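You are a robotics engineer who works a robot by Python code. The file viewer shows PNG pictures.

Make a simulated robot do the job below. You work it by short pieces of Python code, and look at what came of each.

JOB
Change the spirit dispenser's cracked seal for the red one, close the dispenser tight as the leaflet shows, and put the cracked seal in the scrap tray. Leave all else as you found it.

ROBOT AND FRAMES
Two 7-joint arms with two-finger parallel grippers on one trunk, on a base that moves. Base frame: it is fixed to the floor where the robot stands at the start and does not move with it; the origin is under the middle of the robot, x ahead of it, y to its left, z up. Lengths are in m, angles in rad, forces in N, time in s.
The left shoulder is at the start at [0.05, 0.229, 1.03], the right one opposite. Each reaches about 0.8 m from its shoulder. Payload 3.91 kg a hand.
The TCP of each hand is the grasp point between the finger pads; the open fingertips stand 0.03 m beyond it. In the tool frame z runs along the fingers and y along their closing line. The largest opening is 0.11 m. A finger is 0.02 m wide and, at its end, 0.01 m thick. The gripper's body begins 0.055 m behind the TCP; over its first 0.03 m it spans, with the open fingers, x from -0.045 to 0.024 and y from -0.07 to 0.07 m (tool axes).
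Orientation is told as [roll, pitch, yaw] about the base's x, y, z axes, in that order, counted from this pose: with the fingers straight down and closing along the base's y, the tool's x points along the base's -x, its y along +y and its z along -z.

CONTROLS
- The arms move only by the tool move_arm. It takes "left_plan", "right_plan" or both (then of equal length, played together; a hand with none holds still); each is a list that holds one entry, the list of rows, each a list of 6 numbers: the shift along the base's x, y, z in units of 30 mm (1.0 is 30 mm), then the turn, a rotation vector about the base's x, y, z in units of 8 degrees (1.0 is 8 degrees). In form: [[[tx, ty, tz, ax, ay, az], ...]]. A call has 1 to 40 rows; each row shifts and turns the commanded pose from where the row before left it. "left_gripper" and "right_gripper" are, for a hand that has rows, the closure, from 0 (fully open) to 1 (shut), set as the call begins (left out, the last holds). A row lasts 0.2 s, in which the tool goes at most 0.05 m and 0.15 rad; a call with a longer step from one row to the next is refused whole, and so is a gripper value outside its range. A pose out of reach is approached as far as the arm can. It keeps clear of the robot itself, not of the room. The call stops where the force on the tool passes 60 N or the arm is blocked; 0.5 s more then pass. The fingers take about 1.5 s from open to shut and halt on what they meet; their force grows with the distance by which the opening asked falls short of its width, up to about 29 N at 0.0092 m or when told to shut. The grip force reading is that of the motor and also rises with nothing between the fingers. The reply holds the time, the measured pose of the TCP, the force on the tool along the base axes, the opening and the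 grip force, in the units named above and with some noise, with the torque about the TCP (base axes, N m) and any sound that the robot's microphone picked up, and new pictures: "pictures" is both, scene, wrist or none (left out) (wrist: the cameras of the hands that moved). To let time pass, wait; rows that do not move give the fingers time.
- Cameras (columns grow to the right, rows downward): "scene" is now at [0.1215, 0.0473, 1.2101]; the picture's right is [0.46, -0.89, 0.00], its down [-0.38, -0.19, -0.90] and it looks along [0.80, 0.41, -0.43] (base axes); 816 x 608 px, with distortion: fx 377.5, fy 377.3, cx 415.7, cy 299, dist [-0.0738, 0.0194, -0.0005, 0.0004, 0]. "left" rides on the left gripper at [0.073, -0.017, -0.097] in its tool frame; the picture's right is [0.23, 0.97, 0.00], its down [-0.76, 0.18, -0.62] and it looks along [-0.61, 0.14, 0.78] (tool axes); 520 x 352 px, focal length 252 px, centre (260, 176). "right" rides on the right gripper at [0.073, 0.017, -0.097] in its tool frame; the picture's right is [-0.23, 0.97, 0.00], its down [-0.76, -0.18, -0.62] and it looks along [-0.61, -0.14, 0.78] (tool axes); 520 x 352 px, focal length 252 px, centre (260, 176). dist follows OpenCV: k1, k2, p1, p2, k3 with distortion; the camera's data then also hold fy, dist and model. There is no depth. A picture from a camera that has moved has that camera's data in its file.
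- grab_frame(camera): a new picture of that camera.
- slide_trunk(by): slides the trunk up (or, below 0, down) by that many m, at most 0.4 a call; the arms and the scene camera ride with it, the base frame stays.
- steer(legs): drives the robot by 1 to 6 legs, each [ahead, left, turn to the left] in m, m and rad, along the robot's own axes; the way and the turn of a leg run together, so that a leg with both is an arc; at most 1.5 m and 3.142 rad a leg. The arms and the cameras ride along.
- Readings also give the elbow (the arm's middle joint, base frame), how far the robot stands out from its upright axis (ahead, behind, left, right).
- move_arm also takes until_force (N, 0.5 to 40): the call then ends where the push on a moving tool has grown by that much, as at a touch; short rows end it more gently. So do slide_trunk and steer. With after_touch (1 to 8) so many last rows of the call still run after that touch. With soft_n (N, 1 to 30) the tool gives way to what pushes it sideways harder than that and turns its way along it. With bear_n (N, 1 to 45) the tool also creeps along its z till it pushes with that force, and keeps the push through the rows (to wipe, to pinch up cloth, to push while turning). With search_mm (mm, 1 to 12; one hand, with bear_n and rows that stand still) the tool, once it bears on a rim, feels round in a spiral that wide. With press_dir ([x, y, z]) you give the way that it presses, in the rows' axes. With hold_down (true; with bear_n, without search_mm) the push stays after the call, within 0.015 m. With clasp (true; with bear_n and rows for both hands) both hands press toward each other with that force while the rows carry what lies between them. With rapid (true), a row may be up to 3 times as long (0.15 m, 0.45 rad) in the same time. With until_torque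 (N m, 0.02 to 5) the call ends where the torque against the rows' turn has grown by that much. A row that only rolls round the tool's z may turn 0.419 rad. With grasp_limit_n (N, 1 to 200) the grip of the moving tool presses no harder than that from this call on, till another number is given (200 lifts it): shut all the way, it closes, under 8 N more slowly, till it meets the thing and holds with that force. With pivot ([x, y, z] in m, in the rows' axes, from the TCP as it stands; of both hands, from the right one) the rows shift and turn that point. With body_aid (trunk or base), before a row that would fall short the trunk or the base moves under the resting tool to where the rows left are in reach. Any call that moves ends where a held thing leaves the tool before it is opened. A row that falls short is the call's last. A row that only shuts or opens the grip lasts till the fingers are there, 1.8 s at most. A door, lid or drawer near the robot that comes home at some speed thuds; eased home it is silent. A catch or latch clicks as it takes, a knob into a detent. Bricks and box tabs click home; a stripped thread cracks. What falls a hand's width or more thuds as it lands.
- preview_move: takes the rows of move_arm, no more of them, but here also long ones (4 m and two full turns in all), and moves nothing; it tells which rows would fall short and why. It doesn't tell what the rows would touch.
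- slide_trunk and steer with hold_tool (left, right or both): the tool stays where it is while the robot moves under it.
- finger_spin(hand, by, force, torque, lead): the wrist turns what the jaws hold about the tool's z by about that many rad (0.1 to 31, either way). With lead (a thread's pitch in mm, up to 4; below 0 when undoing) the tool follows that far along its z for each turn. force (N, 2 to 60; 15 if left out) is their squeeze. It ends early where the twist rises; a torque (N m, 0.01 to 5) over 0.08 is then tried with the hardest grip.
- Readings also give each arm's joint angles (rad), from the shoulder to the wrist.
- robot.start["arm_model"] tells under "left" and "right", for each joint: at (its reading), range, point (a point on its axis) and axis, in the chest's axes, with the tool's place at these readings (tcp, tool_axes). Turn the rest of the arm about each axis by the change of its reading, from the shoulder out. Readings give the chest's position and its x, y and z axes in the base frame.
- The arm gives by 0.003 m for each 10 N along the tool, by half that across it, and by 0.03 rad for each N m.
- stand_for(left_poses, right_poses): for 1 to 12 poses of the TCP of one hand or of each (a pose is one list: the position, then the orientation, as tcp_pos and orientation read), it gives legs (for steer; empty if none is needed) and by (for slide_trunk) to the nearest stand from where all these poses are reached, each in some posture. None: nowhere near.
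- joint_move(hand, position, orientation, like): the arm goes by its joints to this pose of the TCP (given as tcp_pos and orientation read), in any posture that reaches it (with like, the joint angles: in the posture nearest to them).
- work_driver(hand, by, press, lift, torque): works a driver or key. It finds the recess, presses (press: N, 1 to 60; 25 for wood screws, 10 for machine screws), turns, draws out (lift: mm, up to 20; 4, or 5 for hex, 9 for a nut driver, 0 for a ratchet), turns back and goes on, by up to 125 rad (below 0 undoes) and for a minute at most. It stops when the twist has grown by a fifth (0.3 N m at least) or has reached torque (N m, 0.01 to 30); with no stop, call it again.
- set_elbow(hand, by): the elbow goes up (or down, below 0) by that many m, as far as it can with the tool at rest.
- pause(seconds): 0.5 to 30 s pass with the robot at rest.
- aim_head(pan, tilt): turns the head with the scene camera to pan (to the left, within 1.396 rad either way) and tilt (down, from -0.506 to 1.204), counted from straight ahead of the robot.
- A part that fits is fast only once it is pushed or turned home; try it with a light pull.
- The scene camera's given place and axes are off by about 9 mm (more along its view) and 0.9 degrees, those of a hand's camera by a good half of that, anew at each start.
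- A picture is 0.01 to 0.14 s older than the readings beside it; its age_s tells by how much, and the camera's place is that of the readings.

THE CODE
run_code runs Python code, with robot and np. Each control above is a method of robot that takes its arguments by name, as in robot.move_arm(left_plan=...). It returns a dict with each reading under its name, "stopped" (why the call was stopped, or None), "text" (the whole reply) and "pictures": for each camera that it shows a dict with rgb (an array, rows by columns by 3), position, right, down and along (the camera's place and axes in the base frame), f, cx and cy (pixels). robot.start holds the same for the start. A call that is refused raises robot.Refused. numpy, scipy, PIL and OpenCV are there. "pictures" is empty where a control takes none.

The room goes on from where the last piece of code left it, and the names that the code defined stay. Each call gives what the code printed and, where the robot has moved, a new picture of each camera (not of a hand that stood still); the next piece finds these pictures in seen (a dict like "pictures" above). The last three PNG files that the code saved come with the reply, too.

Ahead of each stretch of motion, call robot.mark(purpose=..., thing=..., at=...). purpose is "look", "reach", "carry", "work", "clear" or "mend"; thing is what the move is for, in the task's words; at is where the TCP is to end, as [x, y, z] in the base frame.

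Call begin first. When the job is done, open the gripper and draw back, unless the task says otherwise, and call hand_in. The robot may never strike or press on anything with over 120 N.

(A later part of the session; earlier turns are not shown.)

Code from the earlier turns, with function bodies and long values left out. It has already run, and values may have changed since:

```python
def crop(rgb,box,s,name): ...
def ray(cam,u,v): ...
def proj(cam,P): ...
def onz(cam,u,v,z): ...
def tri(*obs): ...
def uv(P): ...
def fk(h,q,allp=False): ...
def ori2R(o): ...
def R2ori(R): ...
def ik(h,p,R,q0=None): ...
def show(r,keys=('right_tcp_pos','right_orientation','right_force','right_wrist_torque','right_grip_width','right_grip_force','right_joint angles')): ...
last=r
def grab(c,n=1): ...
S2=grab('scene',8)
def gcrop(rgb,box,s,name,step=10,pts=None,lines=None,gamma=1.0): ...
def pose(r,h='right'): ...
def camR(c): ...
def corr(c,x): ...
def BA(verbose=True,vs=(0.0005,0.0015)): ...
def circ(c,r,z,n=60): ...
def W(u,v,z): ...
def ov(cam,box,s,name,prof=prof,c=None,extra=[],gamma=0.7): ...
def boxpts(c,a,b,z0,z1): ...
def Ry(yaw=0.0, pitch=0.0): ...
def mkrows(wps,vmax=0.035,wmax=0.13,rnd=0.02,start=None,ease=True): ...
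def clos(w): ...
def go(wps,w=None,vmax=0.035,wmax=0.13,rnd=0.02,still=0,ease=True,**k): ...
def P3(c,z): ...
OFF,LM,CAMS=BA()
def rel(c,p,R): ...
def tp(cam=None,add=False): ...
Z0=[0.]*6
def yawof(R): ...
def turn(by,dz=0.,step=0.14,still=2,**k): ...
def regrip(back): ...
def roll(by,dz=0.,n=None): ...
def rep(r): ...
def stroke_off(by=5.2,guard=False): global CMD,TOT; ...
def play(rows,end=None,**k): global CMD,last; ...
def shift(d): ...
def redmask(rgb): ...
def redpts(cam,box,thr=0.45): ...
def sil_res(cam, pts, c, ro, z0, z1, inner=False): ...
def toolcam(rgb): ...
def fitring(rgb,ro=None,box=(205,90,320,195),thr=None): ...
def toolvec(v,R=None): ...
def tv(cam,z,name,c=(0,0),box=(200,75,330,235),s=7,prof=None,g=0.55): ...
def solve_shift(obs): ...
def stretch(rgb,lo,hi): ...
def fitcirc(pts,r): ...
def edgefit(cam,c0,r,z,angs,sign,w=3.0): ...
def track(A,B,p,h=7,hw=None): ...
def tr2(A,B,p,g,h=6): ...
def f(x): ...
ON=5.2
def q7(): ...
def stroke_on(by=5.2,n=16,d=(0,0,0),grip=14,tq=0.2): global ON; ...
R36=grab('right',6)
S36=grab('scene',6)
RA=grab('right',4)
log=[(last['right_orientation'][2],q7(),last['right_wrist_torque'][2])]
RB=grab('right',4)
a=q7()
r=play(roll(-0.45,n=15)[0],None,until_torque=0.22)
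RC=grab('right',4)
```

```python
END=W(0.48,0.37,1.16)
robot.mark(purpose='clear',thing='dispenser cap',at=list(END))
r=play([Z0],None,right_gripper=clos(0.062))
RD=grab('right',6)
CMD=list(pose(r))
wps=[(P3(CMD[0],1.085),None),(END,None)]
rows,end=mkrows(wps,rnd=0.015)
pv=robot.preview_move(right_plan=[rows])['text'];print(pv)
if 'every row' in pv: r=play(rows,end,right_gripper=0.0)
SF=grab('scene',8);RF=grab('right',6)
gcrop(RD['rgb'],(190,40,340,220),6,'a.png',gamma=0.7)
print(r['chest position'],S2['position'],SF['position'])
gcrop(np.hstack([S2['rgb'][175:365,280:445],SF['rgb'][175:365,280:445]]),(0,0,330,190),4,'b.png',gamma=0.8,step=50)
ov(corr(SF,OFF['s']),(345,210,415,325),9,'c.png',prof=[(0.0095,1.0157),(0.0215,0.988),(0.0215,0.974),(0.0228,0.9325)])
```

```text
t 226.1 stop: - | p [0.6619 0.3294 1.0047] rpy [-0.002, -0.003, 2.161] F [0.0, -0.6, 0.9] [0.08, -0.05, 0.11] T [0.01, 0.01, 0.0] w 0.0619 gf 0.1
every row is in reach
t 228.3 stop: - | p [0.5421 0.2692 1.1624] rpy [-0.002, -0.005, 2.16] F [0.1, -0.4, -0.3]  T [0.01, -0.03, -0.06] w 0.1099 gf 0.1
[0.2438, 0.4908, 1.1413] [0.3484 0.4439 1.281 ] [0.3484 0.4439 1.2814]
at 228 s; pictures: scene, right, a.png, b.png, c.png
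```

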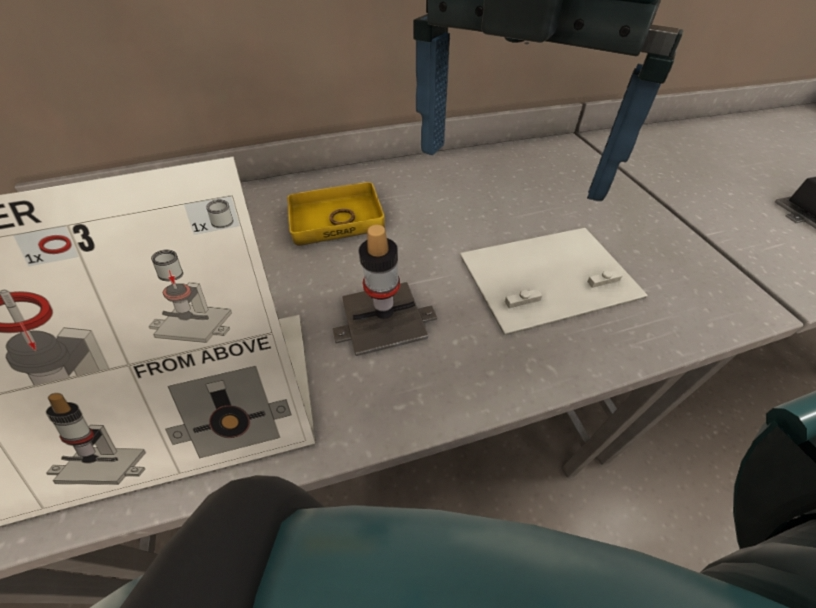

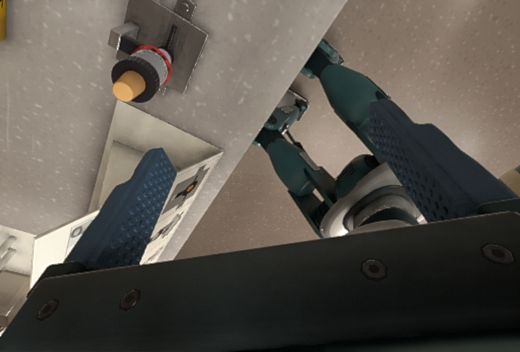

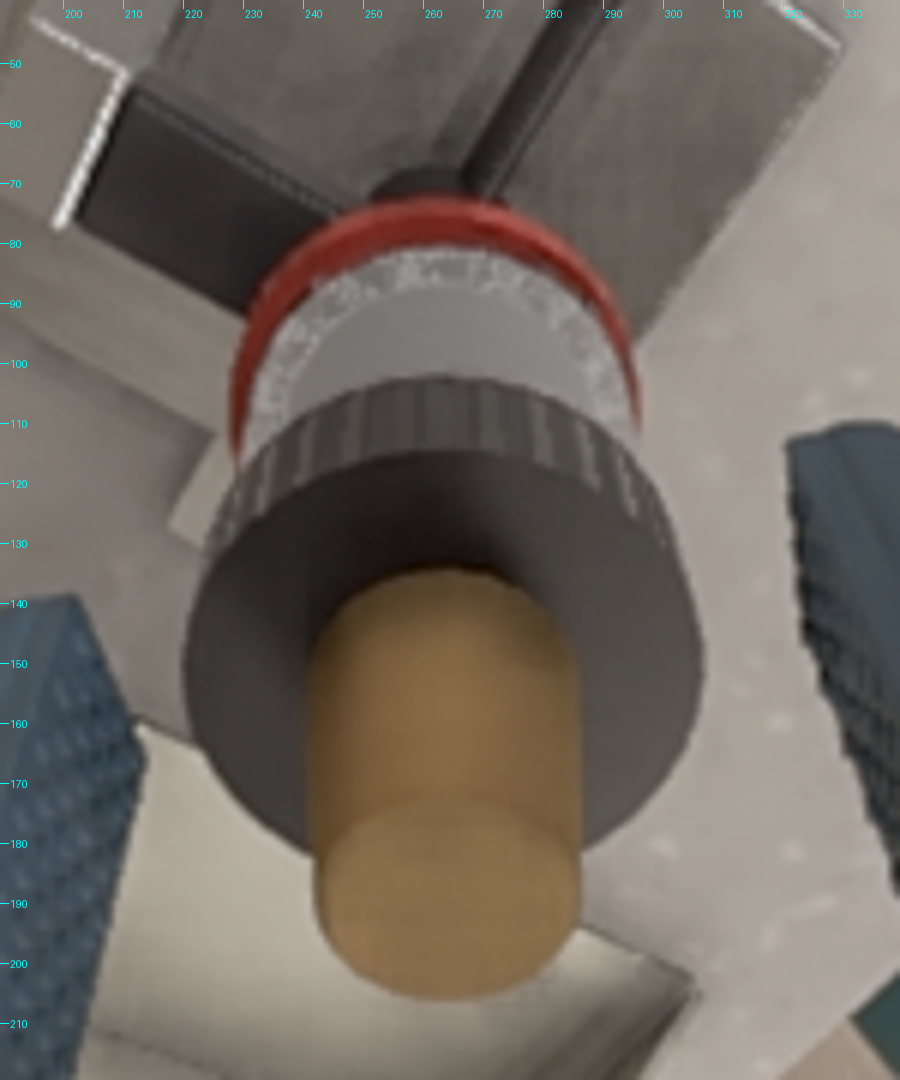

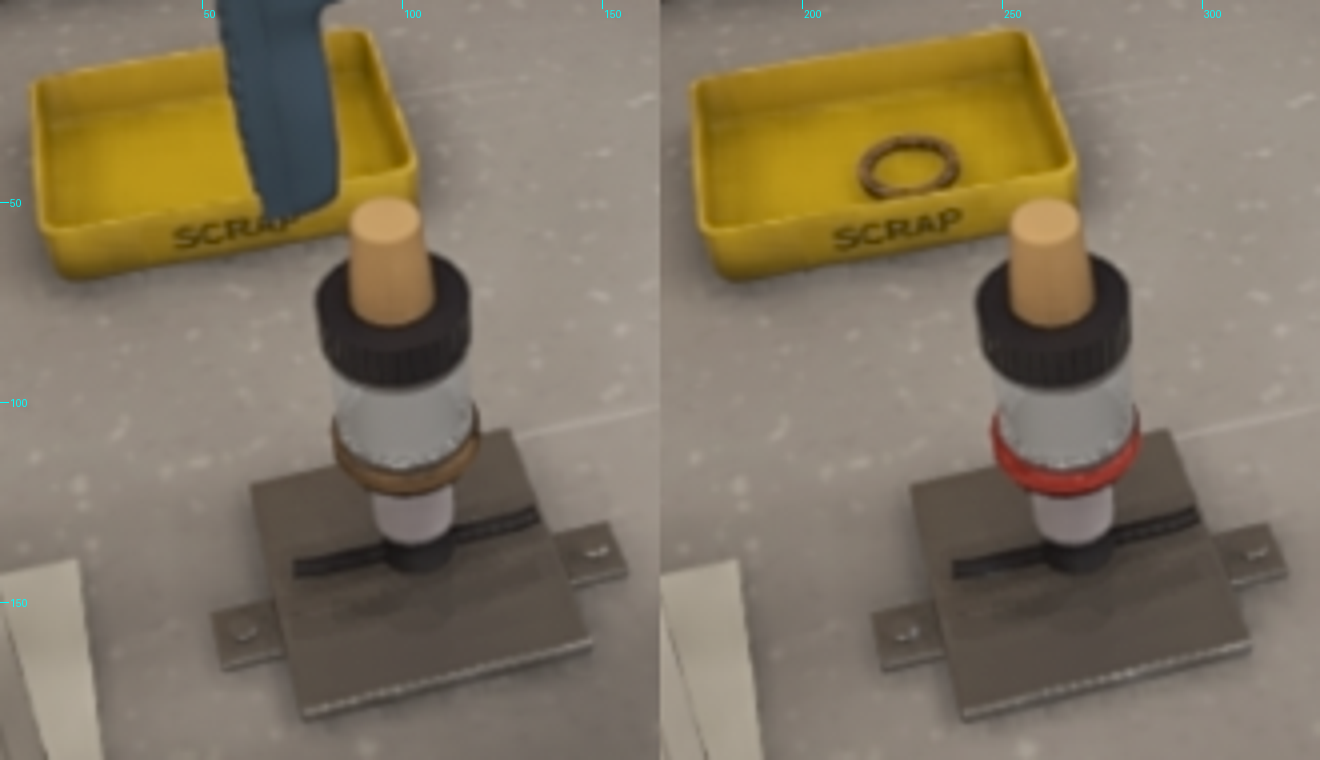

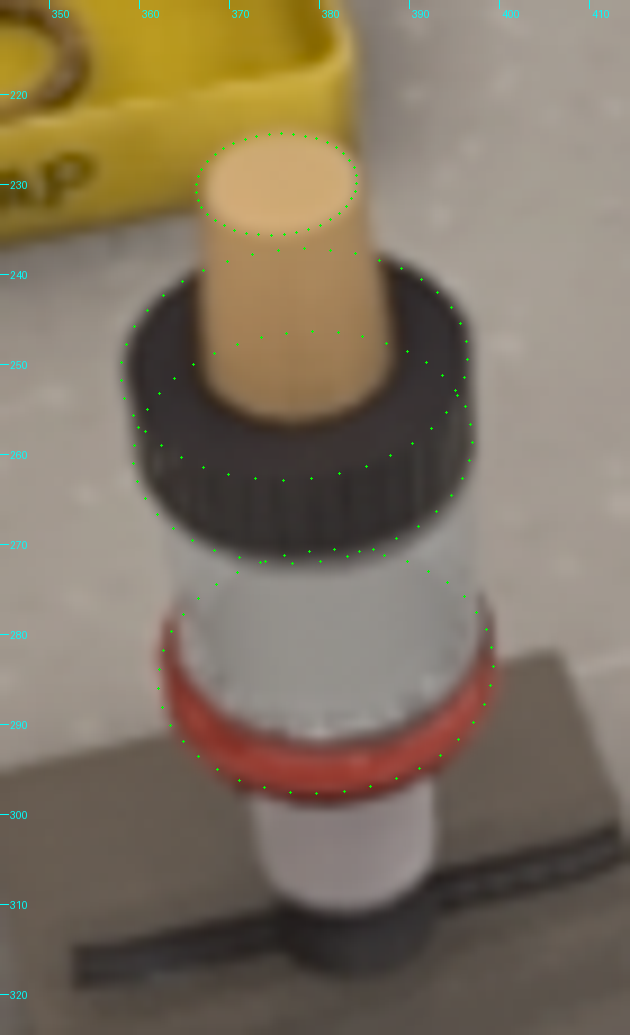

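Request:
hand_in()

```text
Handed in.
```

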